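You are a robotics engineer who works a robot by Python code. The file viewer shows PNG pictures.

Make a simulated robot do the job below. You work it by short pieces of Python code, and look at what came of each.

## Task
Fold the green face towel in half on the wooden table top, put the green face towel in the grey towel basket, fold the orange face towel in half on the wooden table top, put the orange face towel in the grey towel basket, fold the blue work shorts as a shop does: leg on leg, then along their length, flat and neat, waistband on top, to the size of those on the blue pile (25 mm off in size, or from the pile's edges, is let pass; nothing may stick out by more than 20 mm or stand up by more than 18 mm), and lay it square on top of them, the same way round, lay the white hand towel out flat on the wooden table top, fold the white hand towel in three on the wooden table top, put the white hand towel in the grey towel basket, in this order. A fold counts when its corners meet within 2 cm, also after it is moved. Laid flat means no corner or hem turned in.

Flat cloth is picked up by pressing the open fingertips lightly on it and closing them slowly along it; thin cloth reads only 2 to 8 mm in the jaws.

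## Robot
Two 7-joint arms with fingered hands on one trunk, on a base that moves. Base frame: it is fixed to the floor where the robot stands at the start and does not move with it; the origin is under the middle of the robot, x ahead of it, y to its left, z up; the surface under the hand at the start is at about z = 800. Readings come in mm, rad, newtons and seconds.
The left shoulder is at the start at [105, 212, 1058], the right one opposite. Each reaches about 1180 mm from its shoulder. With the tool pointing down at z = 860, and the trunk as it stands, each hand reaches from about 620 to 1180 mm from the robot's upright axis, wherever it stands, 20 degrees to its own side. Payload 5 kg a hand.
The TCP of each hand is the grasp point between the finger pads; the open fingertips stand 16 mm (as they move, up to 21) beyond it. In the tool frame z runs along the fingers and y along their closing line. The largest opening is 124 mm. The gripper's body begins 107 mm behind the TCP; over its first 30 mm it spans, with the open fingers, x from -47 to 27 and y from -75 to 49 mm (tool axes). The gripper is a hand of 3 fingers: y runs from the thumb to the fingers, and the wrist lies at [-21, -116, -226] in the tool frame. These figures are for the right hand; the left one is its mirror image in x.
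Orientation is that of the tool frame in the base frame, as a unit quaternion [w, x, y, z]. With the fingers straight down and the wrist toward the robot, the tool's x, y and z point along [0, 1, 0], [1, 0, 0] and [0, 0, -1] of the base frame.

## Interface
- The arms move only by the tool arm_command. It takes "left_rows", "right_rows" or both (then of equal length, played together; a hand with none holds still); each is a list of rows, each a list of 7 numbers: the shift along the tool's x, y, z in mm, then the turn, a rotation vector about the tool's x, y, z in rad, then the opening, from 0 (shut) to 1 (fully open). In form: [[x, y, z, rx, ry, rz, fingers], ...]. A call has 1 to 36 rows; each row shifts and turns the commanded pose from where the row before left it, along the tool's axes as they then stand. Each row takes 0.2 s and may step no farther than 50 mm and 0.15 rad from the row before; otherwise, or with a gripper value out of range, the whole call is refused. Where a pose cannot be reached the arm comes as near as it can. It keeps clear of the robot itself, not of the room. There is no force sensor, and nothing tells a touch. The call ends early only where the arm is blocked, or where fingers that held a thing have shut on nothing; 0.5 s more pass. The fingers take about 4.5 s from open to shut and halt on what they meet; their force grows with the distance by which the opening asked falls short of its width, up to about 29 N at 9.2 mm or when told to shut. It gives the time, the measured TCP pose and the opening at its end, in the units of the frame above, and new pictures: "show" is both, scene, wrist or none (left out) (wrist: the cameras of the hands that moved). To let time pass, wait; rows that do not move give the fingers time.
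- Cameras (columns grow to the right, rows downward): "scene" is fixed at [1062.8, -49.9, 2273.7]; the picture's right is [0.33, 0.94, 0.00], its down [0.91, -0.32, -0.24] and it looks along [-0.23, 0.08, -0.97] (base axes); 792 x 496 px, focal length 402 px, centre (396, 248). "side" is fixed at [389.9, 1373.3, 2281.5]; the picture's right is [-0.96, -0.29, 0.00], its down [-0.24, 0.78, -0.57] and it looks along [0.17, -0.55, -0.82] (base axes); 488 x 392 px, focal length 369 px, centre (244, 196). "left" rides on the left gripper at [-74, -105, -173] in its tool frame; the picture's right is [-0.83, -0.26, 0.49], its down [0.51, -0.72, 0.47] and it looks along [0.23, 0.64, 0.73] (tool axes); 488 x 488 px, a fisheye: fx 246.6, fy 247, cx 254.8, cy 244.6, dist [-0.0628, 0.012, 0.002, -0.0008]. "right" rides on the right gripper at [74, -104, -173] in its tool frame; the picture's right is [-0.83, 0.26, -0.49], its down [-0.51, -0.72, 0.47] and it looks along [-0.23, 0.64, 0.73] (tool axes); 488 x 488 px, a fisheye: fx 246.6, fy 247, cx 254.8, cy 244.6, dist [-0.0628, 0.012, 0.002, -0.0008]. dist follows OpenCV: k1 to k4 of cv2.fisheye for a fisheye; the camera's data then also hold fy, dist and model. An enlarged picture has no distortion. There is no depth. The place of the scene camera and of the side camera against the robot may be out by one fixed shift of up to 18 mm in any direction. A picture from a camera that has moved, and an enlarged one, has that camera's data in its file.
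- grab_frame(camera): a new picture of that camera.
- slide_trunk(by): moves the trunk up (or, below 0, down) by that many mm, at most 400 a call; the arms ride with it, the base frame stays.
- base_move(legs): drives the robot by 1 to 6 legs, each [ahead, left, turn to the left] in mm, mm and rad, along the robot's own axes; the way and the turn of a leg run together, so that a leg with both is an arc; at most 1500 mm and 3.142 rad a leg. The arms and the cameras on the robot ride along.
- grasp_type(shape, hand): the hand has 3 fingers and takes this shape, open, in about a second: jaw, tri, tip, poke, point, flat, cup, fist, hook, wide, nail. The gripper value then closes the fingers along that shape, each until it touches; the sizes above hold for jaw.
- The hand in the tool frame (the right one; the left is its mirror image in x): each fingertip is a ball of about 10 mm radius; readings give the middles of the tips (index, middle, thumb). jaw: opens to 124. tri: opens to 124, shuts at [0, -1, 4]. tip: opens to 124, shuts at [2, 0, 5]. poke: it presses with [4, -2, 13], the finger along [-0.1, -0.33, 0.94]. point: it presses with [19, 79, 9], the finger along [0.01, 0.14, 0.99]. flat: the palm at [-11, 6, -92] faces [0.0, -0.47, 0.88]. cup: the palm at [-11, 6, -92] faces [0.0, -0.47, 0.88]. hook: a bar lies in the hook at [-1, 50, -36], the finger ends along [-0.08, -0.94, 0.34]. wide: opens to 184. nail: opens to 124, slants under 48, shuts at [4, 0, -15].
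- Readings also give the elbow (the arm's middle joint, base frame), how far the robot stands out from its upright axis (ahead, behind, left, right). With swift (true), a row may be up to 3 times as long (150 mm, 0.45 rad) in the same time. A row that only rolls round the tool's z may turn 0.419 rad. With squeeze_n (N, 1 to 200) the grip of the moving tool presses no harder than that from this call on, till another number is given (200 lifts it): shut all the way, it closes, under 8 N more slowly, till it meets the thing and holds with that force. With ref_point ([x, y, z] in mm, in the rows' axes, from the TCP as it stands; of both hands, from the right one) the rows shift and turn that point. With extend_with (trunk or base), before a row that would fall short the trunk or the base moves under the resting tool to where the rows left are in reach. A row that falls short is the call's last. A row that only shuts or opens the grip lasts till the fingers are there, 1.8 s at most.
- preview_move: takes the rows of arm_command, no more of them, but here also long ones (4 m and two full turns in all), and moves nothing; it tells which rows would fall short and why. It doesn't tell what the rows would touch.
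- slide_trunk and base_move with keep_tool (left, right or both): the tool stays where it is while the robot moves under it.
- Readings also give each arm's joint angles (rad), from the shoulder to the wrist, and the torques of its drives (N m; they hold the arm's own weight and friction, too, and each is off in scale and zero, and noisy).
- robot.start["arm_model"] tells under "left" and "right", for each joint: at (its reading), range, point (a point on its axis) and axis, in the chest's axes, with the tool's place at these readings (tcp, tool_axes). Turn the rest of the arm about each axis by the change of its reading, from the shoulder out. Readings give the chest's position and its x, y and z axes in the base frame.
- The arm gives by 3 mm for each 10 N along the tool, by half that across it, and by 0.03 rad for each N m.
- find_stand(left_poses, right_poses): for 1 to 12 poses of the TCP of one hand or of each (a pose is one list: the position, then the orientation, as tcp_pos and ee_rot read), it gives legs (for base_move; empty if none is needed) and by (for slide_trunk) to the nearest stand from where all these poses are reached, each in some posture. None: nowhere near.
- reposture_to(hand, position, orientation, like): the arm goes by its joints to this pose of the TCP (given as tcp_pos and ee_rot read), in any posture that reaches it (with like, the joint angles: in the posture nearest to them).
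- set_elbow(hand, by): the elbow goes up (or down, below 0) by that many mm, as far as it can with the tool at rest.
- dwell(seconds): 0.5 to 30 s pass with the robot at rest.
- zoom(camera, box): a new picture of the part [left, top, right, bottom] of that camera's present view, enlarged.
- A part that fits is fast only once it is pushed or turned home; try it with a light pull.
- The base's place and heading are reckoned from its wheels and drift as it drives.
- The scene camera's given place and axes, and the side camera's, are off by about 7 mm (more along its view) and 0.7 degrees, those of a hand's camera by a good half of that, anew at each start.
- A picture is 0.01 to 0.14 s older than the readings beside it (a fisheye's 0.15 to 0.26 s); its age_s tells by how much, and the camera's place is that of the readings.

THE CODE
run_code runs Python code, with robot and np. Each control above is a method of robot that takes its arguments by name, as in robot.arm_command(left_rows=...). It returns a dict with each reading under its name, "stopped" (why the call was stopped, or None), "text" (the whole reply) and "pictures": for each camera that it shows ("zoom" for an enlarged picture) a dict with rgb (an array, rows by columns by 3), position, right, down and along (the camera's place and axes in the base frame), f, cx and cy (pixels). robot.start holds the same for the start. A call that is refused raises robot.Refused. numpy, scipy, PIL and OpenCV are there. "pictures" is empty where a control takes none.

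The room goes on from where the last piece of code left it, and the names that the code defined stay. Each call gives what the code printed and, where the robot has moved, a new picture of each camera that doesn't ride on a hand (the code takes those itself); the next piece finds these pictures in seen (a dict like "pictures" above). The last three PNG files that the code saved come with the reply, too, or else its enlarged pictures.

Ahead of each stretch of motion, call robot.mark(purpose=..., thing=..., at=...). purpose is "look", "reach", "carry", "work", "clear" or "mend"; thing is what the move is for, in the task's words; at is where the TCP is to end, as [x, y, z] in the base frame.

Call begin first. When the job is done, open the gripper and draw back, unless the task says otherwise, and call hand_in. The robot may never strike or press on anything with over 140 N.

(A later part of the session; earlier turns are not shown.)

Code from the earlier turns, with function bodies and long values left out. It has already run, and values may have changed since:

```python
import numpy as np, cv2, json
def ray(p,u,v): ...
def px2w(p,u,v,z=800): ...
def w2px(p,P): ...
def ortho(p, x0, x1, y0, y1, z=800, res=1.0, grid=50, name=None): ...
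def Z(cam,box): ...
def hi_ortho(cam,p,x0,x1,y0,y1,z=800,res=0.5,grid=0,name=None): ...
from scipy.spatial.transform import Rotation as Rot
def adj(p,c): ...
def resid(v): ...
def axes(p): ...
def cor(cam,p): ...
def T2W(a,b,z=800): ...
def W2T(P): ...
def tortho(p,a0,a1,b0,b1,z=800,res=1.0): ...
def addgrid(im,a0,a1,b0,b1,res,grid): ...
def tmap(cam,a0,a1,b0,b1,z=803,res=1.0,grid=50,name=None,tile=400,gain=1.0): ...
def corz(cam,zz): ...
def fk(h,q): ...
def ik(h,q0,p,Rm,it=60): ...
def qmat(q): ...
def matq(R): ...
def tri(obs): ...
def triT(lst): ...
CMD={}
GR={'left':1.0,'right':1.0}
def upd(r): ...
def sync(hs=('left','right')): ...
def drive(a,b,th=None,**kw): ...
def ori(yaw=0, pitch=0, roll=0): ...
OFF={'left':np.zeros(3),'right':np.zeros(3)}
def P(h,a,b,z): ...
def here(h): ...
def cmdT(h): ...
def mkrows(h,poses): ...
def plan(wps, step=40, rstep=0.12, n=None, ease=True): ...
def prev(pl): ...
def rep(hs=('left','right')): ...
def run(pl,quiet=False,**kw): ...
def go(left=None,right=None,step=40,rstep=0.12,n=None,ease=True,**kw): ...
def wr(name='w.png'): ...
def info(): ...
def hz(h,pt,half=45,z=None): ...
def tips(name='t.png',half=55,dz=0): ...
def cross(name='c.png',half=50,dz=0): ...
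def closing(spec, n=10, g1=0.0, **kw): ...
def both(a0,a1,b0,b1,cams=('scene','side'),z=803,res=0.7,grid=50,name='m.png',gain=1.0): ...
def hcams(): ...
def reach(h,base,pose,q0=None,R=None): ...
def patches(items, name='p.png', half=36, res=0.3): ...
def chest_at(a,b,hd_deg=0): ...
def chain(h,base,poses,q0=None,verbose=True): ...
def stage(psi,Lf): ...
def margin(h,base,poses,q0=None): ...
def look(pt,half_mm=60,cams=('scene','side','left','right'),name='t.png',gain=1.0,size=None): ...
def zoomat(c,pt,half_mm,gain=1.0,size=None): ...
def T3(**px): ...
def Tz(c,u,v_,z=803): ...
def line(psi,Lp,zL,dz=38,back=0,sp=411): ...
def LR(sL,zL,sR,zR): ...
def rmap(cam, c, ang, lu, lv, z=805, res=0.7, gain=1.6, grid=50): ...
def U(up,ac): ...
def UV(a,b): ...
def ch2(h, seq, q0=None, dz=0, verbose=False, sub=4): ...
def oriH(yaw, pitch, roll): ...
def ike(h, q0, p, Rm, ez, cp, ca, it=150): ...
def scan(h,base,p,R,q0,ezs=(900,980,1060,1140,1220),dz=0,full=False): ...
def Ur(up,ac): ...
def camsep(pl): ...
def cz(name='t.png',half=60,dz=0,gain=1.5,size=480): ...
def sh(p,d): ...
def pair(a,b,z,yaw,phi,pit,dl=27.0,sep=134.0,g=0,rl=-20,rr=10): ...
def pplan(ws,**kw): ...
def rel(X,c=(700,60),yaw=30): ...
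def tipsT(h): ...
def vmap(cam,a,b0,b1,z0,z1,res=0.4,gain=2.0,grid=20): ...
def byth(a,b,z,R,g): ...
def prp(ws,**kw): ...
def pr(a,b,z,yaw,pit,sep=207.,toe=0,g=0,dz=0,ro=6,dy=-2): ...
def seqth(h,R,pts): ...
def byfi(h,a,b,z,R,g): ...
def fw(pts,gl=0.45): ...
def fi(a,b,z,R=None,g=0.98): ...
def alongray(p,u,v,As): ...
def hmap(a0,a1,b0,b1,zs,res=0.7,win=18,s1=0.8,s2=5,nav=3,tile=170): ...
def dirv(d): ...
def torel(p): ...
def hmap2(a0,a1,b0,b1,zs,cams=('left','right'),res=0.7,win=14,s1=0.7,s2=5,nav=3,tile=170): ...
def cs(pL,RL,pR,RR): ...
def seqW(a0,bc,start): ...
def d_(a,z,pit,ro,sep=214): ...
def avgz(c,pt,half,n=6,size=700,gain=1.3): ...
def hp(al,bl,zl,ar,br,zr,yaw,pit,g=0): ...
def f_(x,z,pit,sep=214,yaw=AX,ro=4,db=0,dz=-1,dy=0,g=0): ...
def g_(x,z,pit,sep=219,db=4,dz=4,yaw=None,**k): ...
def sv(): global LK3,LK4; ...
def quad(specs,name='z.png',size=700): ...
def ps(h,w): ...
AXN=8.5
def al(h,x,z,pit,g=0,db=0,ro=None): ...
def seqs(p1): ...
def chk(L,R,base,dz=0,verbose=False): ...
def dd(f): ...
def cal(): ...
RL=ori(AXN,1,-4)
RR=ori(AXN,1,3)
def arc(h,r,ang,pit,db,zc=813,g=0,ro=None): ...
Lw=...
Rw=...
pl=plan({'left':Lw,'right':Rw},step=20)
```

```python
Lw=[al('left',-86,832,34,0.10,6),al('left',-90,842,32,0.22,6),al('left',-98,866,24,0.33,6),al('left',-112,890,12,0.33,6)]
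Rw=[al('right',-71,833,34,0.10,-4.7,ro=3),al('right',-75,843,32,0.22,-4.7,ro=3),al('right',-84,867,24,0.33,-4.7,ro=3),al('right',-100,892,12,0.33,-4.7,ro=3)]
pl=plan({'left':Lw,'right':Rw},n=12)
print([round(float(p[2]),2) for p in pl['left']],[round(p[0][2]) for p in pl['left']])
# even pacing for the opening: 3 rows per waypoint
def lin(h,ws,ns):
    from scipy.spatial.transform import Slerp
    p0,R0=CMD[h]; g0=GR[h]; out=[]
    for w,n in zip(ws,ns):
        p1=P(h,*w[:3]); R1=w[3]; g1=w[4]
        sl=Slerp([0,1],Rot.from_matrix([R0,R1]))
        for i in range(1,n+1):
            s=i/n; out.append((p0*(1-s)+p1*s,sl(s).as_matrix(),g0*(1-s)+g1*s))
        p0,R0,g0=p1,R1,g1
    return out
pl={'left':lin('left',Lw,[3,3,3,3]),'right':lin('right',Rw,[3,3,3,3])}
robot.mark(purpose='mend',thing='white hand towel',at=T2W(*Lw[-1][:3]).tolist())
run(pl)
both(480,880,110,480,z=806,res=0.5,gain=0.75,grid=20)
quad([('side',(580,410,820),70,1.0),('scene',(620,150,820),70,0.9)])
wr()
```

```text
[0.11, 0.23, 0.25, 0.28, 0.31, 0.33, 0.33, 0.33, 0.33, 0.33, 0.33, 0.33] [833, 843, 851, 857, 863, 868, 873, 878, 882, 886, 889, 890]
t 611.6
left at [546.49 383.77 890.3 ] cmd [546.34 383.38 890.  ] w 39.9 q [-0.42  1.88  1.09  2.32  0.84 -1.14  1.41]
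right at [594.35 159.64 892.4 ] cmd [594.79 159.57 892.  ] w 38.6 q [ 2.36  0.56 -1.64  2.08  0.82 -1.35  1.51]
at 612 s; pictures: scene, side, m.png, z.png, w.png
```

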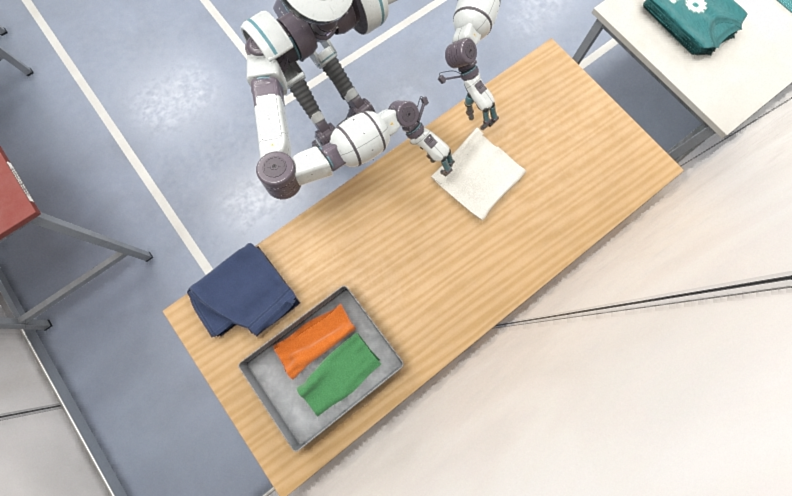

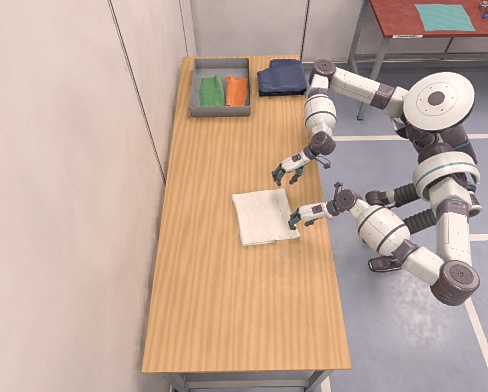

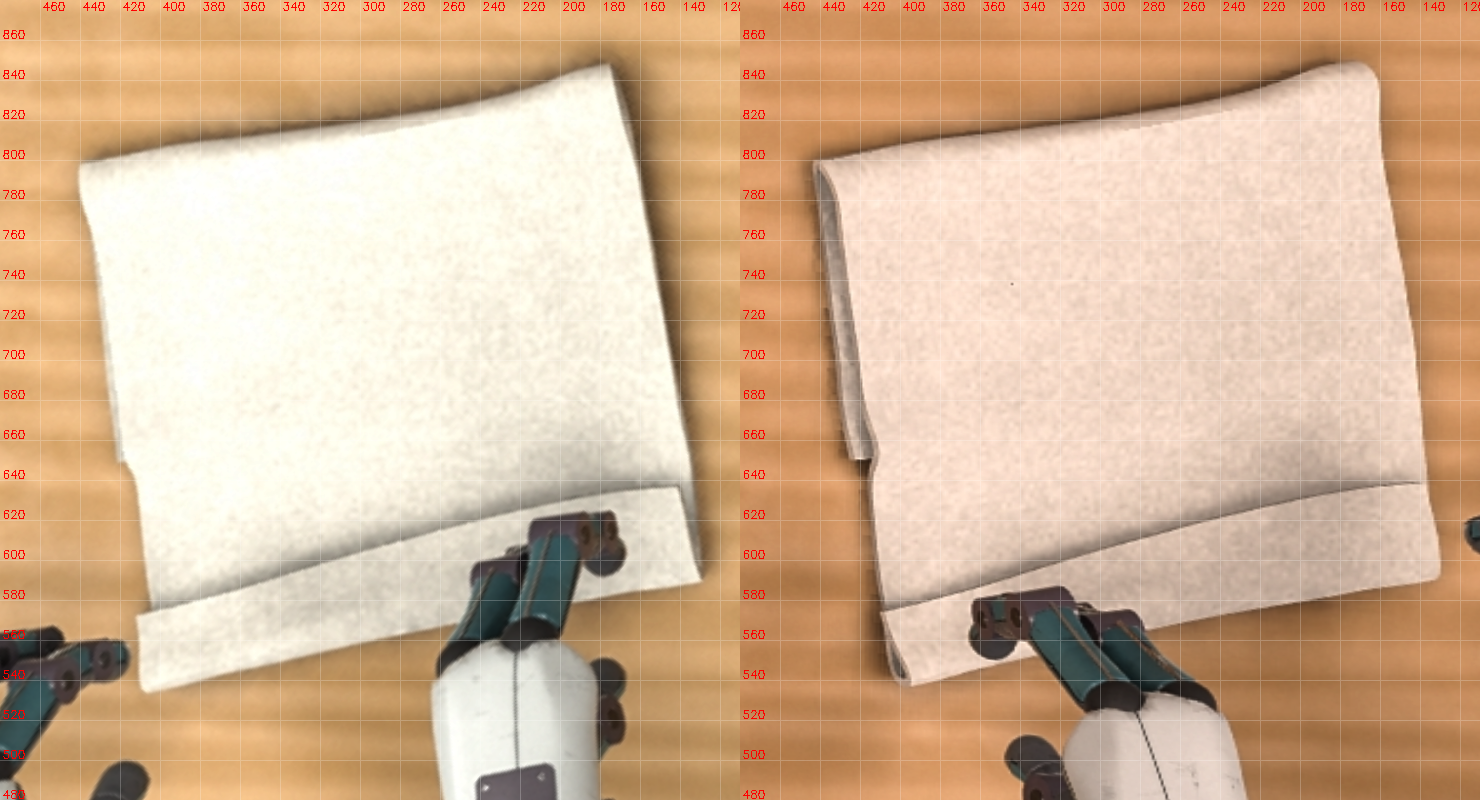

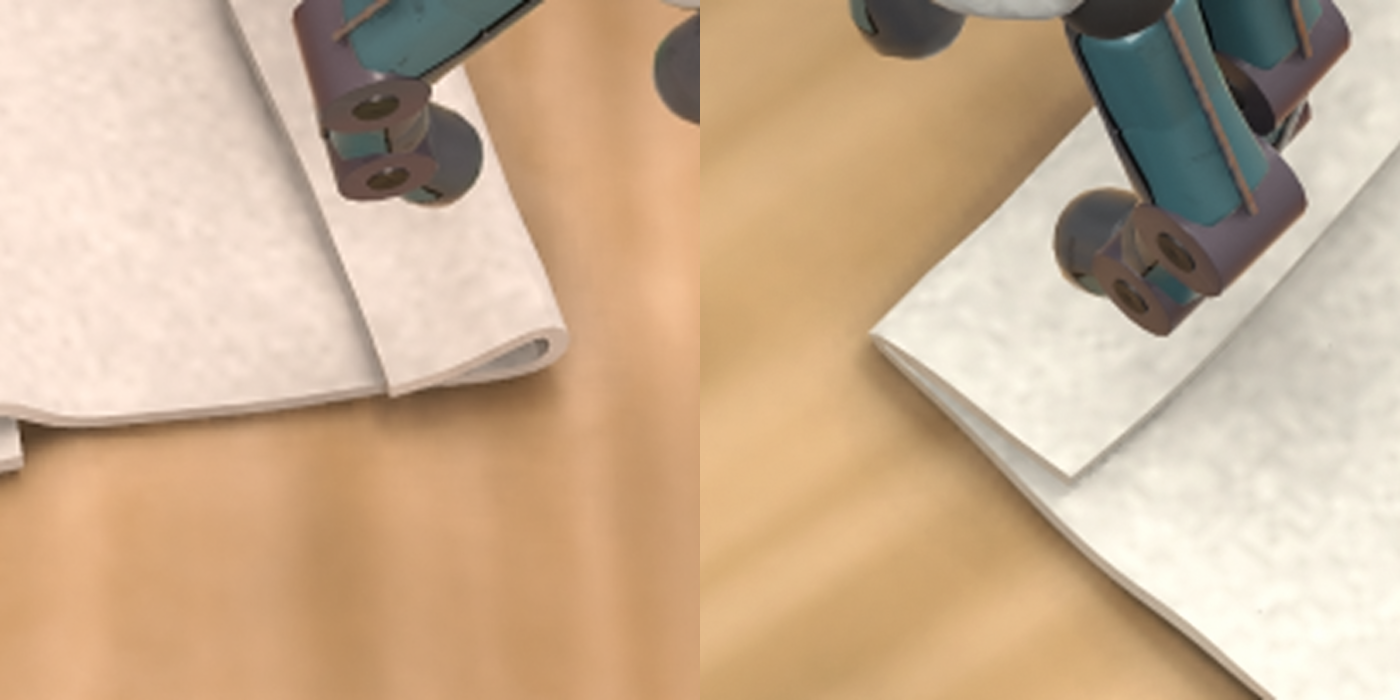

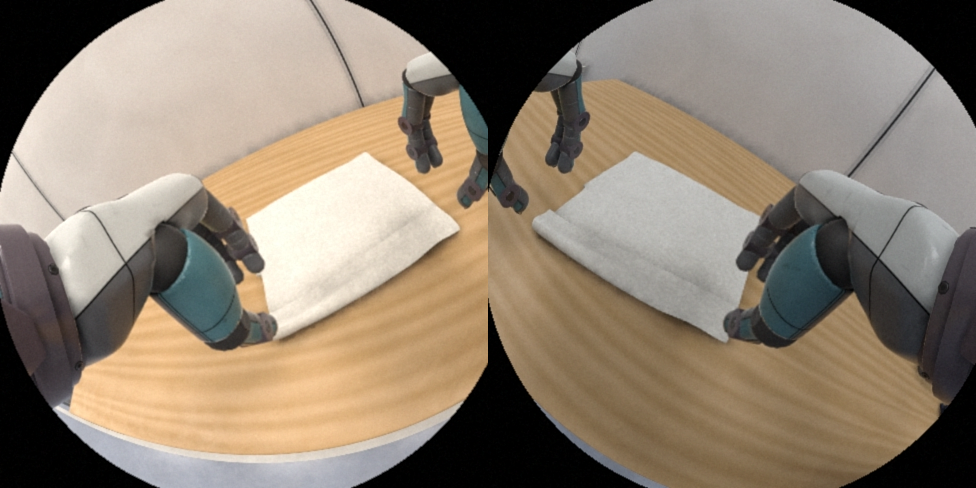

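```python
YW=10.5
RL=ori(YW,0,-5); RR=ori(YW,0,5)
FL=(632,382); FR=(679,176)
Lw=[byfi('left',FL[0]-2,FL[1],845,RL,0.16),byfi('left',*FL,810.3,RL,0.125)]
Rw=[byfi('right',FR[0]-2,FR[1],847,RR,0.14),byfi('right',*FR,812.3,RR,0.10)]
pl=plan({'left':Lw,'right':Rw},n=11)
print(len(pl['left']),min(camsep(pl)),[round(float(p[2]),2) for p in pl['right']],[round(p[0][2]) for p in pl['left']])
robot.mark(purpose='mend',thing='white hand towel',at=T2W(*Lw[-1][:3]).tolist())
run(pl)
print(tipsT('left'),tipsT('right'))
quad([('side',(590,385,812),60,1.0),('scene',(590,375,812),60,0.85),('scene',(640,160,812),60,0.85),('side',(640,175,812),60,1.0)])
```

```text
11 91 [0.32, 0.29, 0.26, 0.23, 0.2, 0.17, 0.14, 0.13, 0.11, 0.1, 0.1] [889, 885, 880, 874, 867, 859, 851, 842, 830, 820, 816]
t 614.3
left at [614.8  375.73 816.4 ] cmd [615.1  375.77 815.59] w 19.2 q [-0.53  2.06  1.06  2.05  1.03 -1.03  1.36]
right at [662.16 175.12 818.1 ] cmd [662.52 176.05 817.59] w 14.7 q [ 2.27  0.47 -1.65  1.77  1.   -1.19  1.29]
[[632.6 370.2 812.4]
 [629.5 394.2 810.9]
 [595.4 372.4 813. ]] [[671.6 185.1 815.4]
 [678.2 162.2 812.5]
 [653.6 174.9 817.6]]
at 614 s; pictures: scene, side, z.png
```

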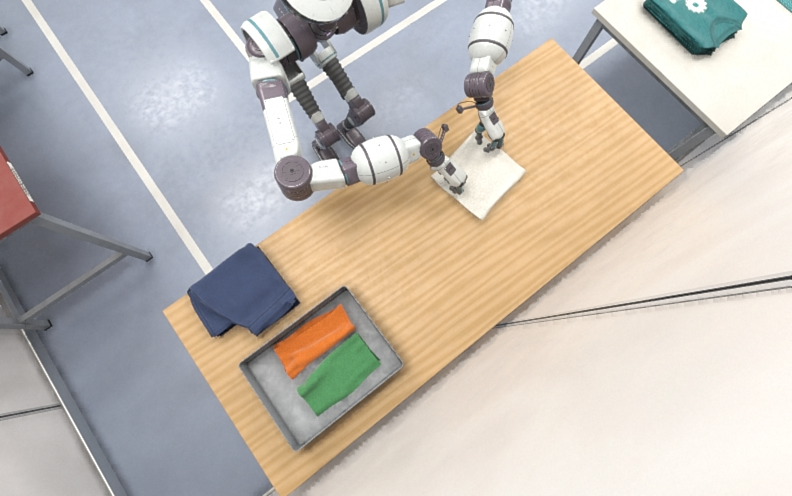

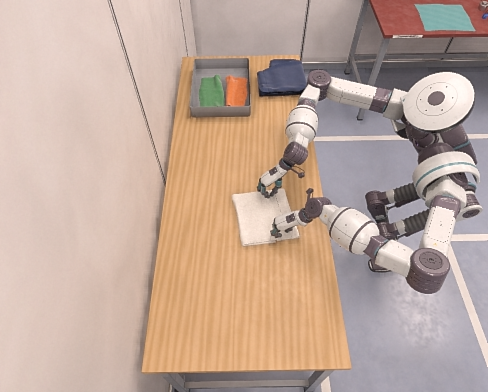

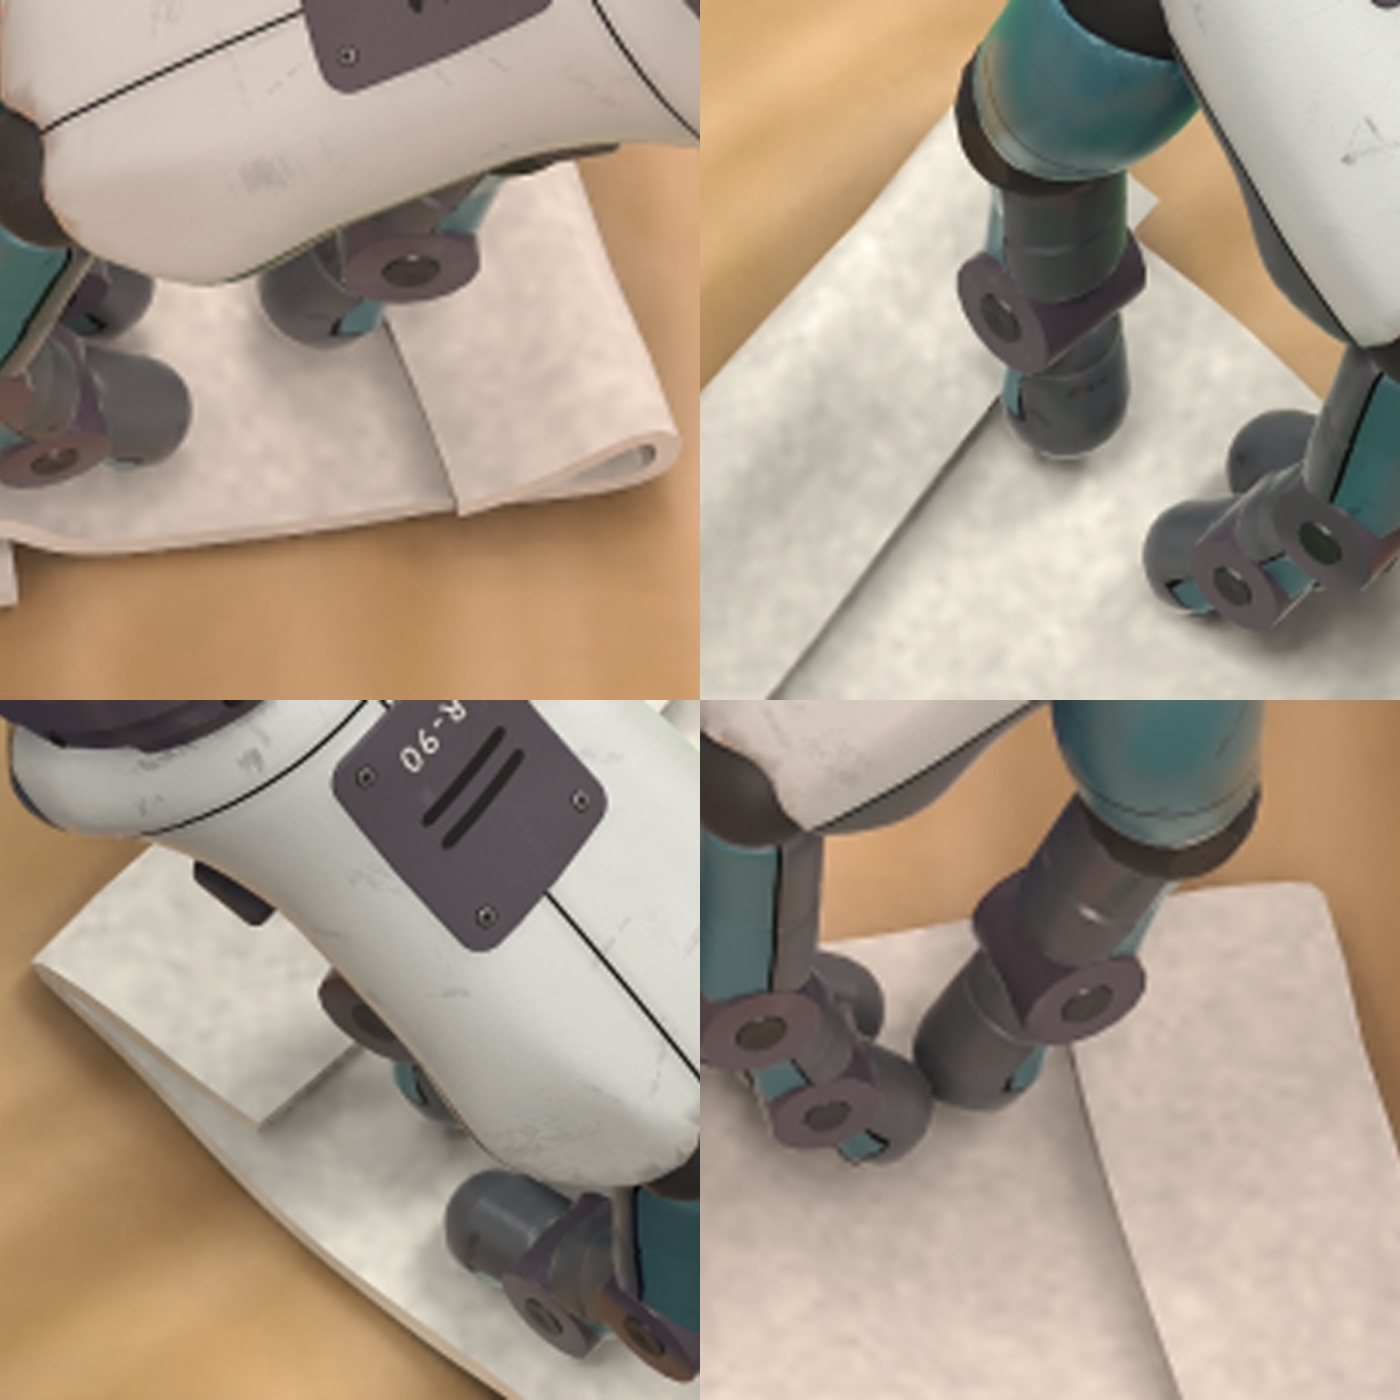

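```python
pl={'left':lin('left',[byfi('left',*FL,810.3,RL,0.47)],[10]),'right':lin('right',[byfi('right',*FR,813.3,RR,0.135),byfi('right',*FR,813.5,RR,0.48)],[1,9])}
run(pl)
print(tipsT('left'),tipsT('right'))
quad([('side',(570,385,812),60,1.0),('scene',(570,375,812),60,0.85),('scene',(620,160,812),60,0.85),('side',(620,175,812),60,1.0)])
both(480,880,110,480,z=806,res=0.5,gain=0.75,grid=20)
```

```text
t 616.8
left at [593.68 371.86 817.  ] cmd [594.07 371.87 815.59] w 60.6 q [-0.52  2.04  1.05  2.1   1.01 -1.05  1.39]
right at [638.79 171.11 819.7 ] cmd [639.35 171.75 818.79] w 63.1 q [ 2.28  0.5  -1.66  1.84  1.   -1.21  1.33]
[[633.8 370.1 812.9]
 [632.6 394.2 810.9]
 [552.9 363.9 813. ]] [[675.7 186.8 815.8]
 [683.9 163.2 813.8]
 [596.3 164.2 817. ]]
at 618 s; pictures: scene, side, z.png, m.png
```

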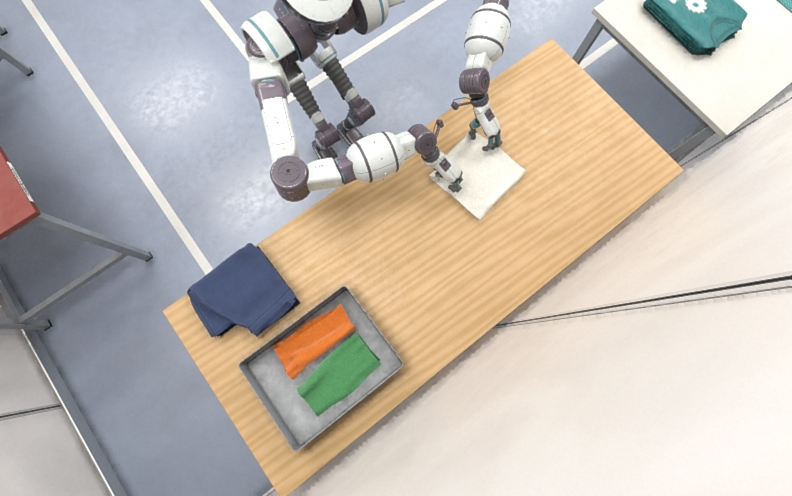

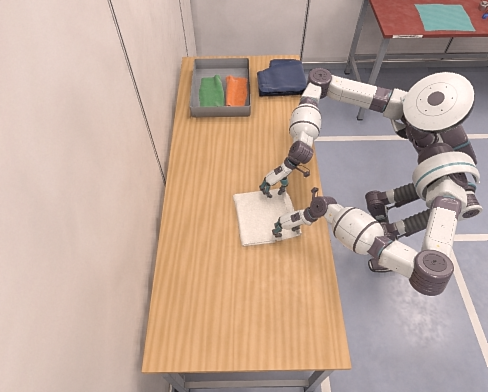

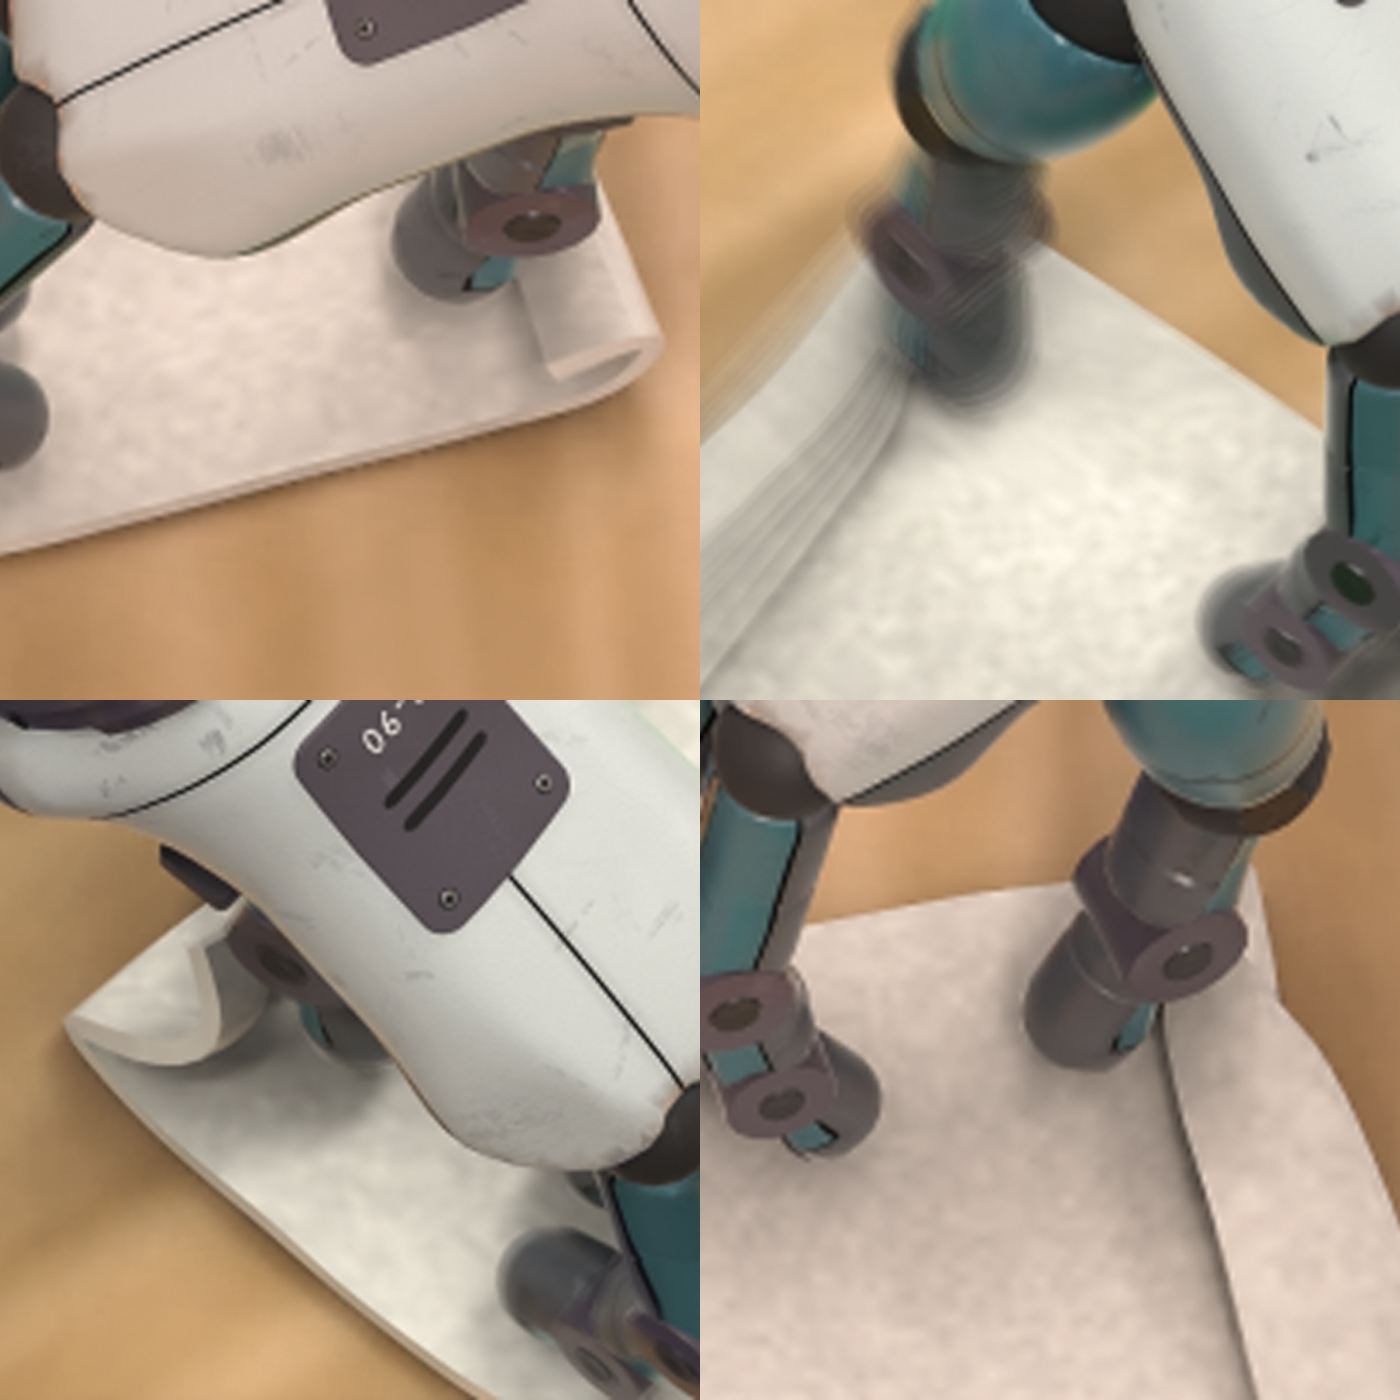

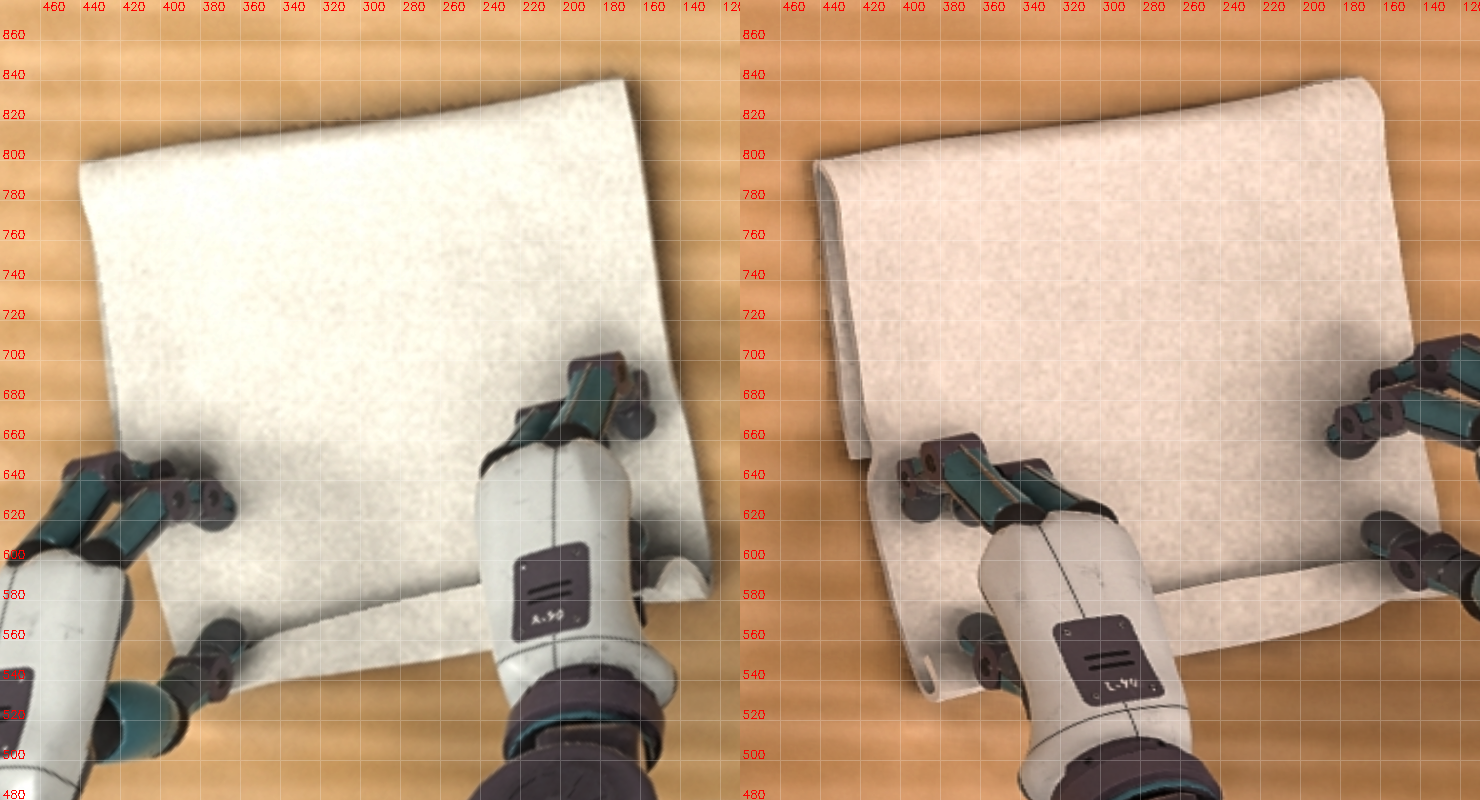

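```python
upd(robot.dwell(seconds=0.5)) if False else None
RL2=ori(5.5,0,-5); RR2=ori(14.5,0,5)
RL1=ori(7.5,0,-5); RR1=ori(13.5,0,5)
Lw=[byfi('left',*FL,811.5,RL1,0.62),byfi('left',*FL,811.5,RL2,0.93),byfi('left',*FL,811.5,RL2,0.93),byfi('left',*FL,820,RL2,0.93),byfi('left',*FL,852,RL2,0.93)]
Rw=[byfi('right',*FR,814.5,RR1,0.66),byfi('right',*FR,814.3,RR2,1.0),byfi('right',*FR,814.3,RR2,1.0),byfi('right',*FR,823,RR2,1.0),byfi('right',*FR,855,RR2,1.0)]
ns=[5,9,1,1,3]
pl={'left':lin('left',Lw,ns),'right':lin('right',Rw,ns)}
print(min(camsep(pl)))
run(pl)
print(tipsT('left'),tipsT('right'))
quad([('side',(540,385,812),60,1.0),('scene',(540,375,812),60,0.85),('scene',(580,150,812),60,0.85),('side',(580,165,812),60,1.0)])
both(460,860,100,470,z=806,res=0.5,gain=0.75,grid=20)
wr()
```

```text
95
t 622.1
left at [564.88 373.21 856.6 ] cmd [564.94 372.48 857.29] w 116.8 q [-0.45  1.97  1.07  2.16  1.1  -1.07  1.25]
right at [607.81 160.46 860.2 ] cmd [608.53 160.93 860.29] w 117.5 q [ 2.33  0.55 -1.63  1.93  1.07 -1.22  1.27]
[[629.2 371.  851.1]
 [629.2 395.4 850.1]
 [496.4 366.7 853.6]] [[672.8 187.  857.4]
 [681.3 163.7 853.4]
 [537.8 142.8 858. ]]
at 625 s; pictures: scene, side, z.png, m.png, w.png
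```

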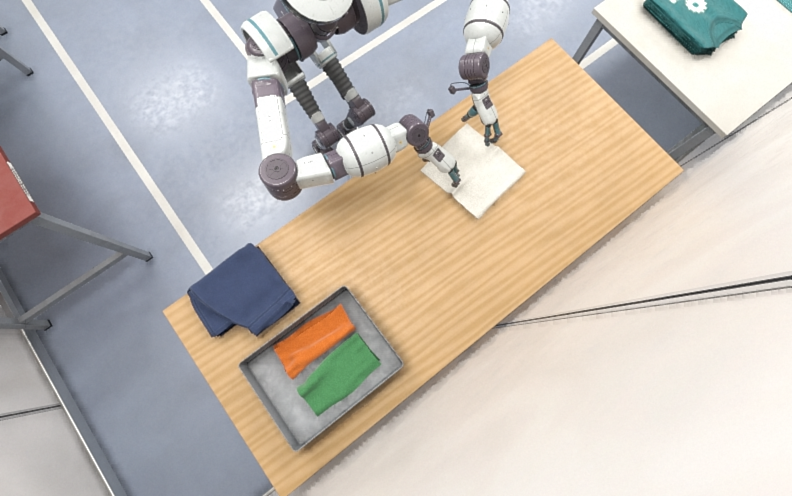

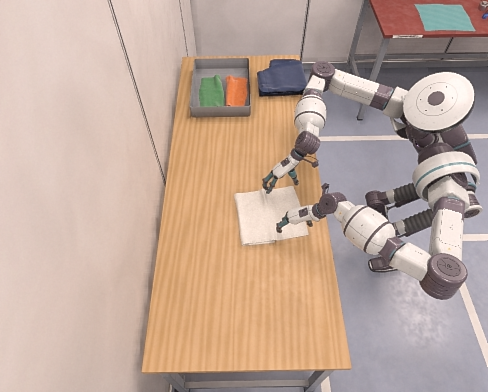

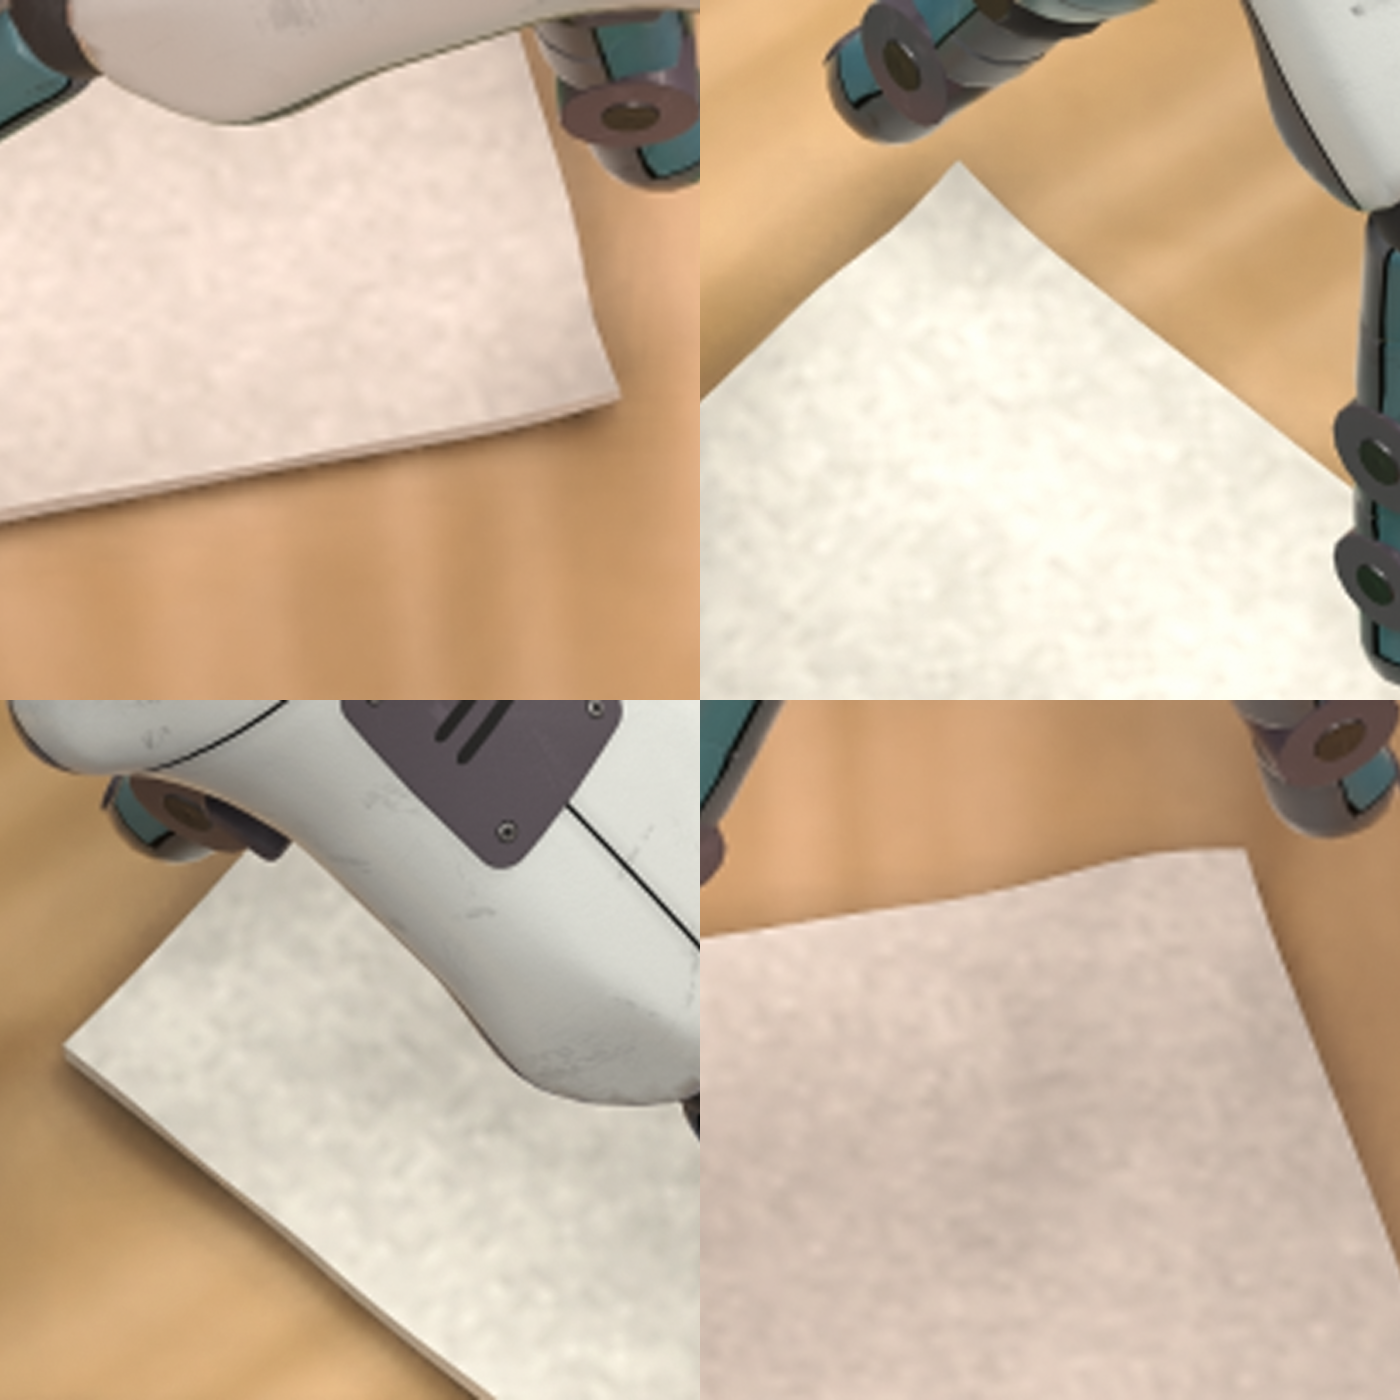

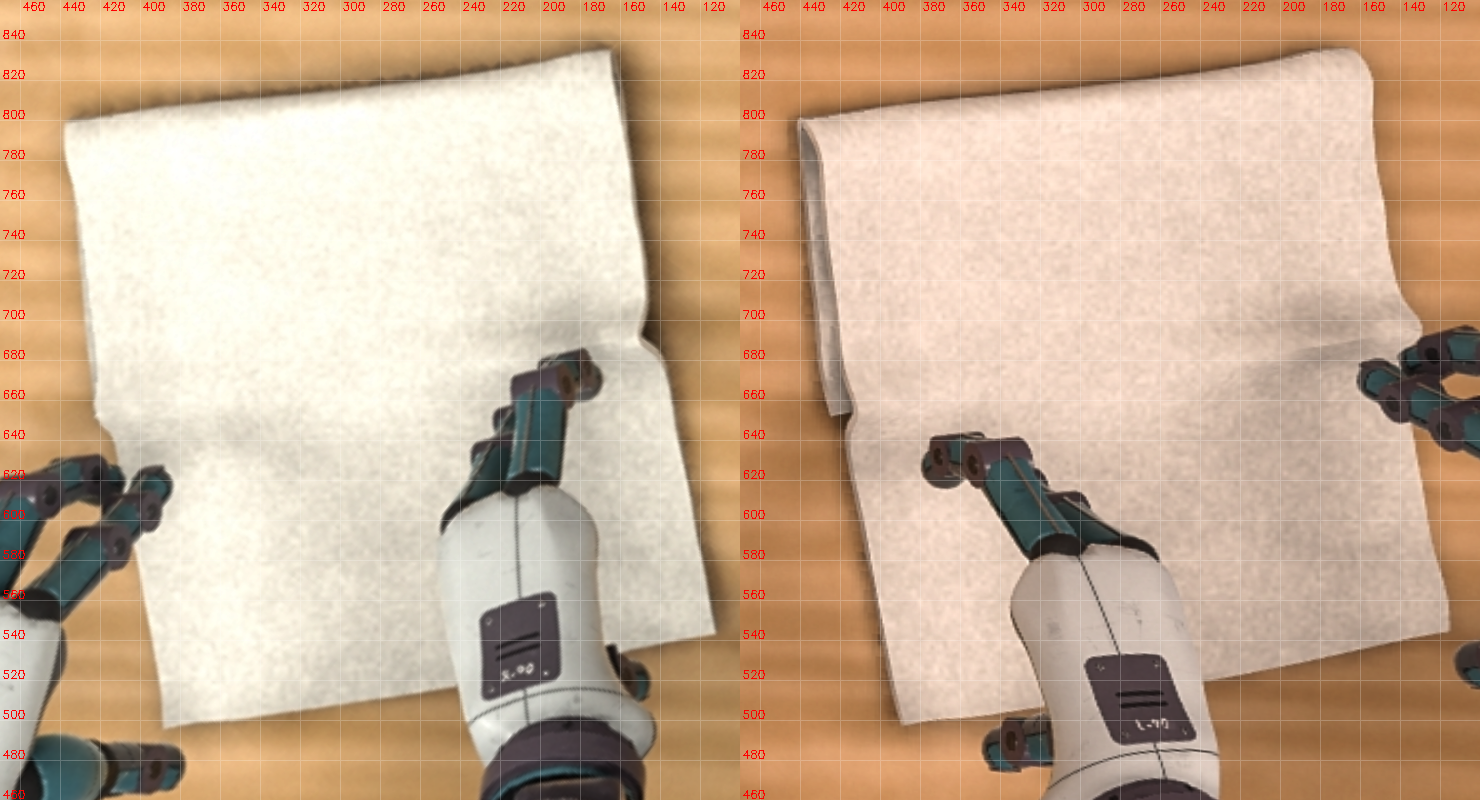

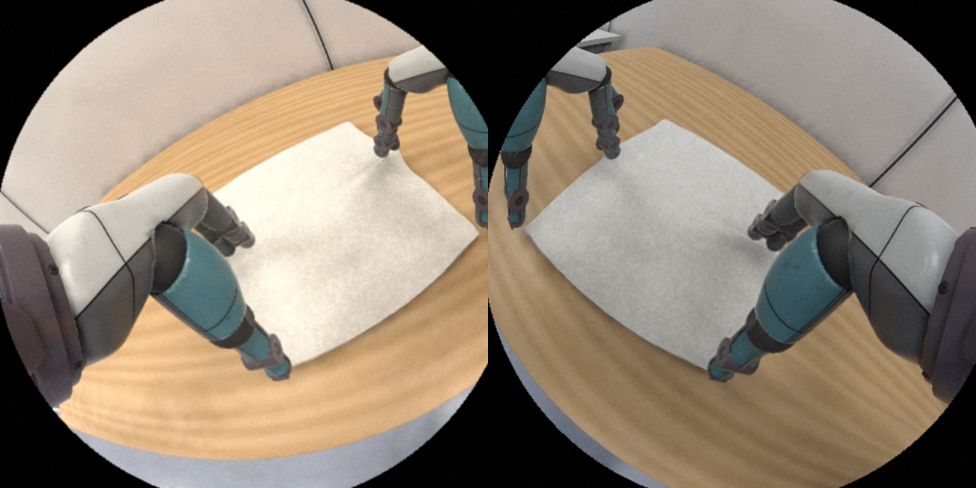

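```python
quad([('scene',(690,145,808),45,0.9),('scene',(820,165,808),45,0.9),('side',(655,420,808),45,1.0),('side',(785,437,808),45,1.0)])
patches([(c,*p) for p in [(497,388,804),(543,112,803),(652,422,803),(800,437,806),(835,163,806),(683,146,803)] for c in ('scene','side')])
info()
```

```text
left dz -0.7 at [564.88 373.21 856.6 ] w 116.8 tips [[-7.6, 63.8, 6.2], [16.7, 66.1, 5.2], [0.1, -68.8, 3.0]] tau [28.06, 10.98, 17.36, -5.05, -0.73, 1.04]
right dz -0.1 at [607.81 160.46 860.2 ] w 117.5 tips [[9.2, 69.5, 3.5], [-15.7, 72.0, 5.4], [0.2, -72.2, 2.3]] tau [38.5, -1.35, 17.39, -2.48, -1.03, 0.69]
at 630 s; pictures: z.png, p.png
```

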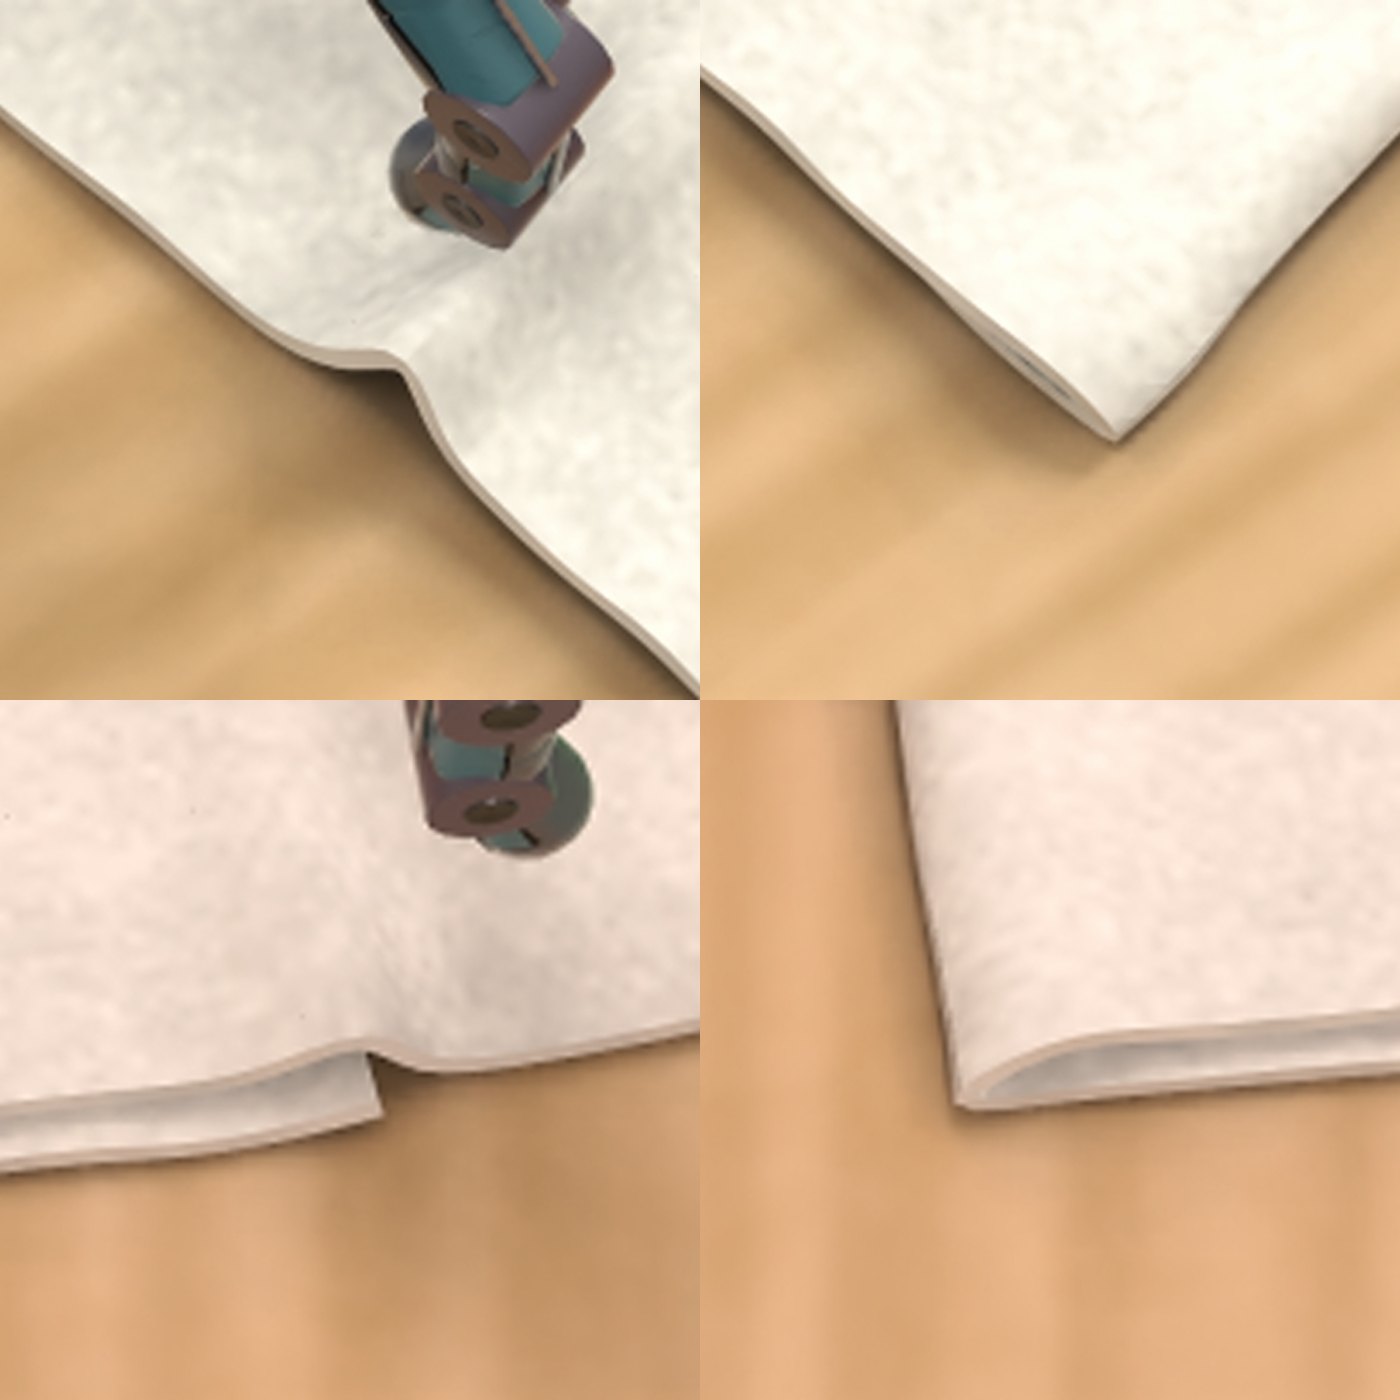

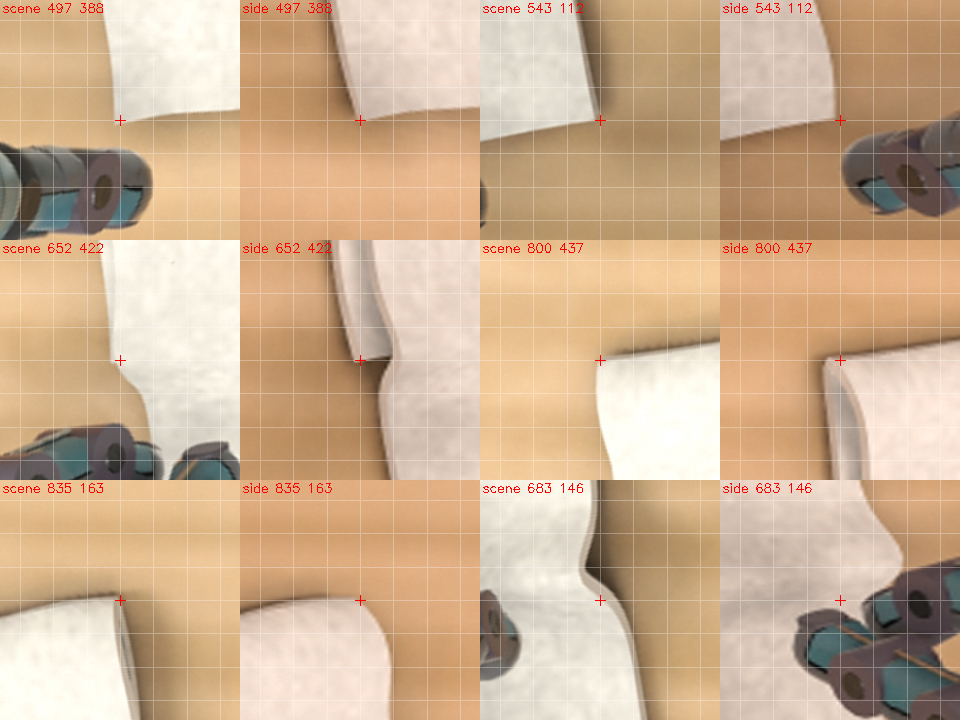

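```python
YW=9.5
RL=ori(YW,2.5,-3); RR=ori(YW,2.5,3)
FL=(553,374.6); FR=(591.6,142.8); g0=0.345
Lw=[byfi('left',FL[0]+12,FL[1]+2,836,RL,0.46),byfi('left',*FL,822,RL,g0),byfi('left',*FL,809.8,RL,g0)]
Rw=[byfi('right',FR[0]+12,FR[1]+2,839,RR,0.46),byfi('right',*FR,825,RR,g0),byfi('right',*FR,812.8,RR,g0)]
ns=[11,3,2]
pl={'left':lin('left',Lw,ns),'right':lin('right',Rw,ns)}
print(min(camsep(pl)))
robot.mark(purpose='reach',thing='white hand towel',at=T2W(*Lw[-1][:3]).tolist())
run(pl)
print(tipsT('left'),tipsT('right'))
quad([('side',(520,375,810),50,1.0),('scene',(520,365,810),50,0.85),('scene',(560,130,810),50,0.85),('side',(560,140,810),50,1.0)])
wr()
```

```text
102
t 633.3
left at [522.59 366.3  815.  ] cmd [522.38 366.2  813.6 ] w 40.7 q [-0.51  1.94  1.05  2.3   0.89 -1.15  1.46]
right at [559.41 140.7  816.7 ] cmd [559.91 140.78 816.6 ] w 42.7 q [ 2.29  0.58 -1.69  2.09  0.9  -1.31  1.49]
[[553.9 363.  811.7]
 [549.8 385.2 810.6]
 [492.  360.9 809.4]] [[587.9 154.6 813.3]
 [592.6 130.6 812.6]
 [527.4 135.9 811.8]]
at 633 s; pictures: scene, side, z.png, w.png
```

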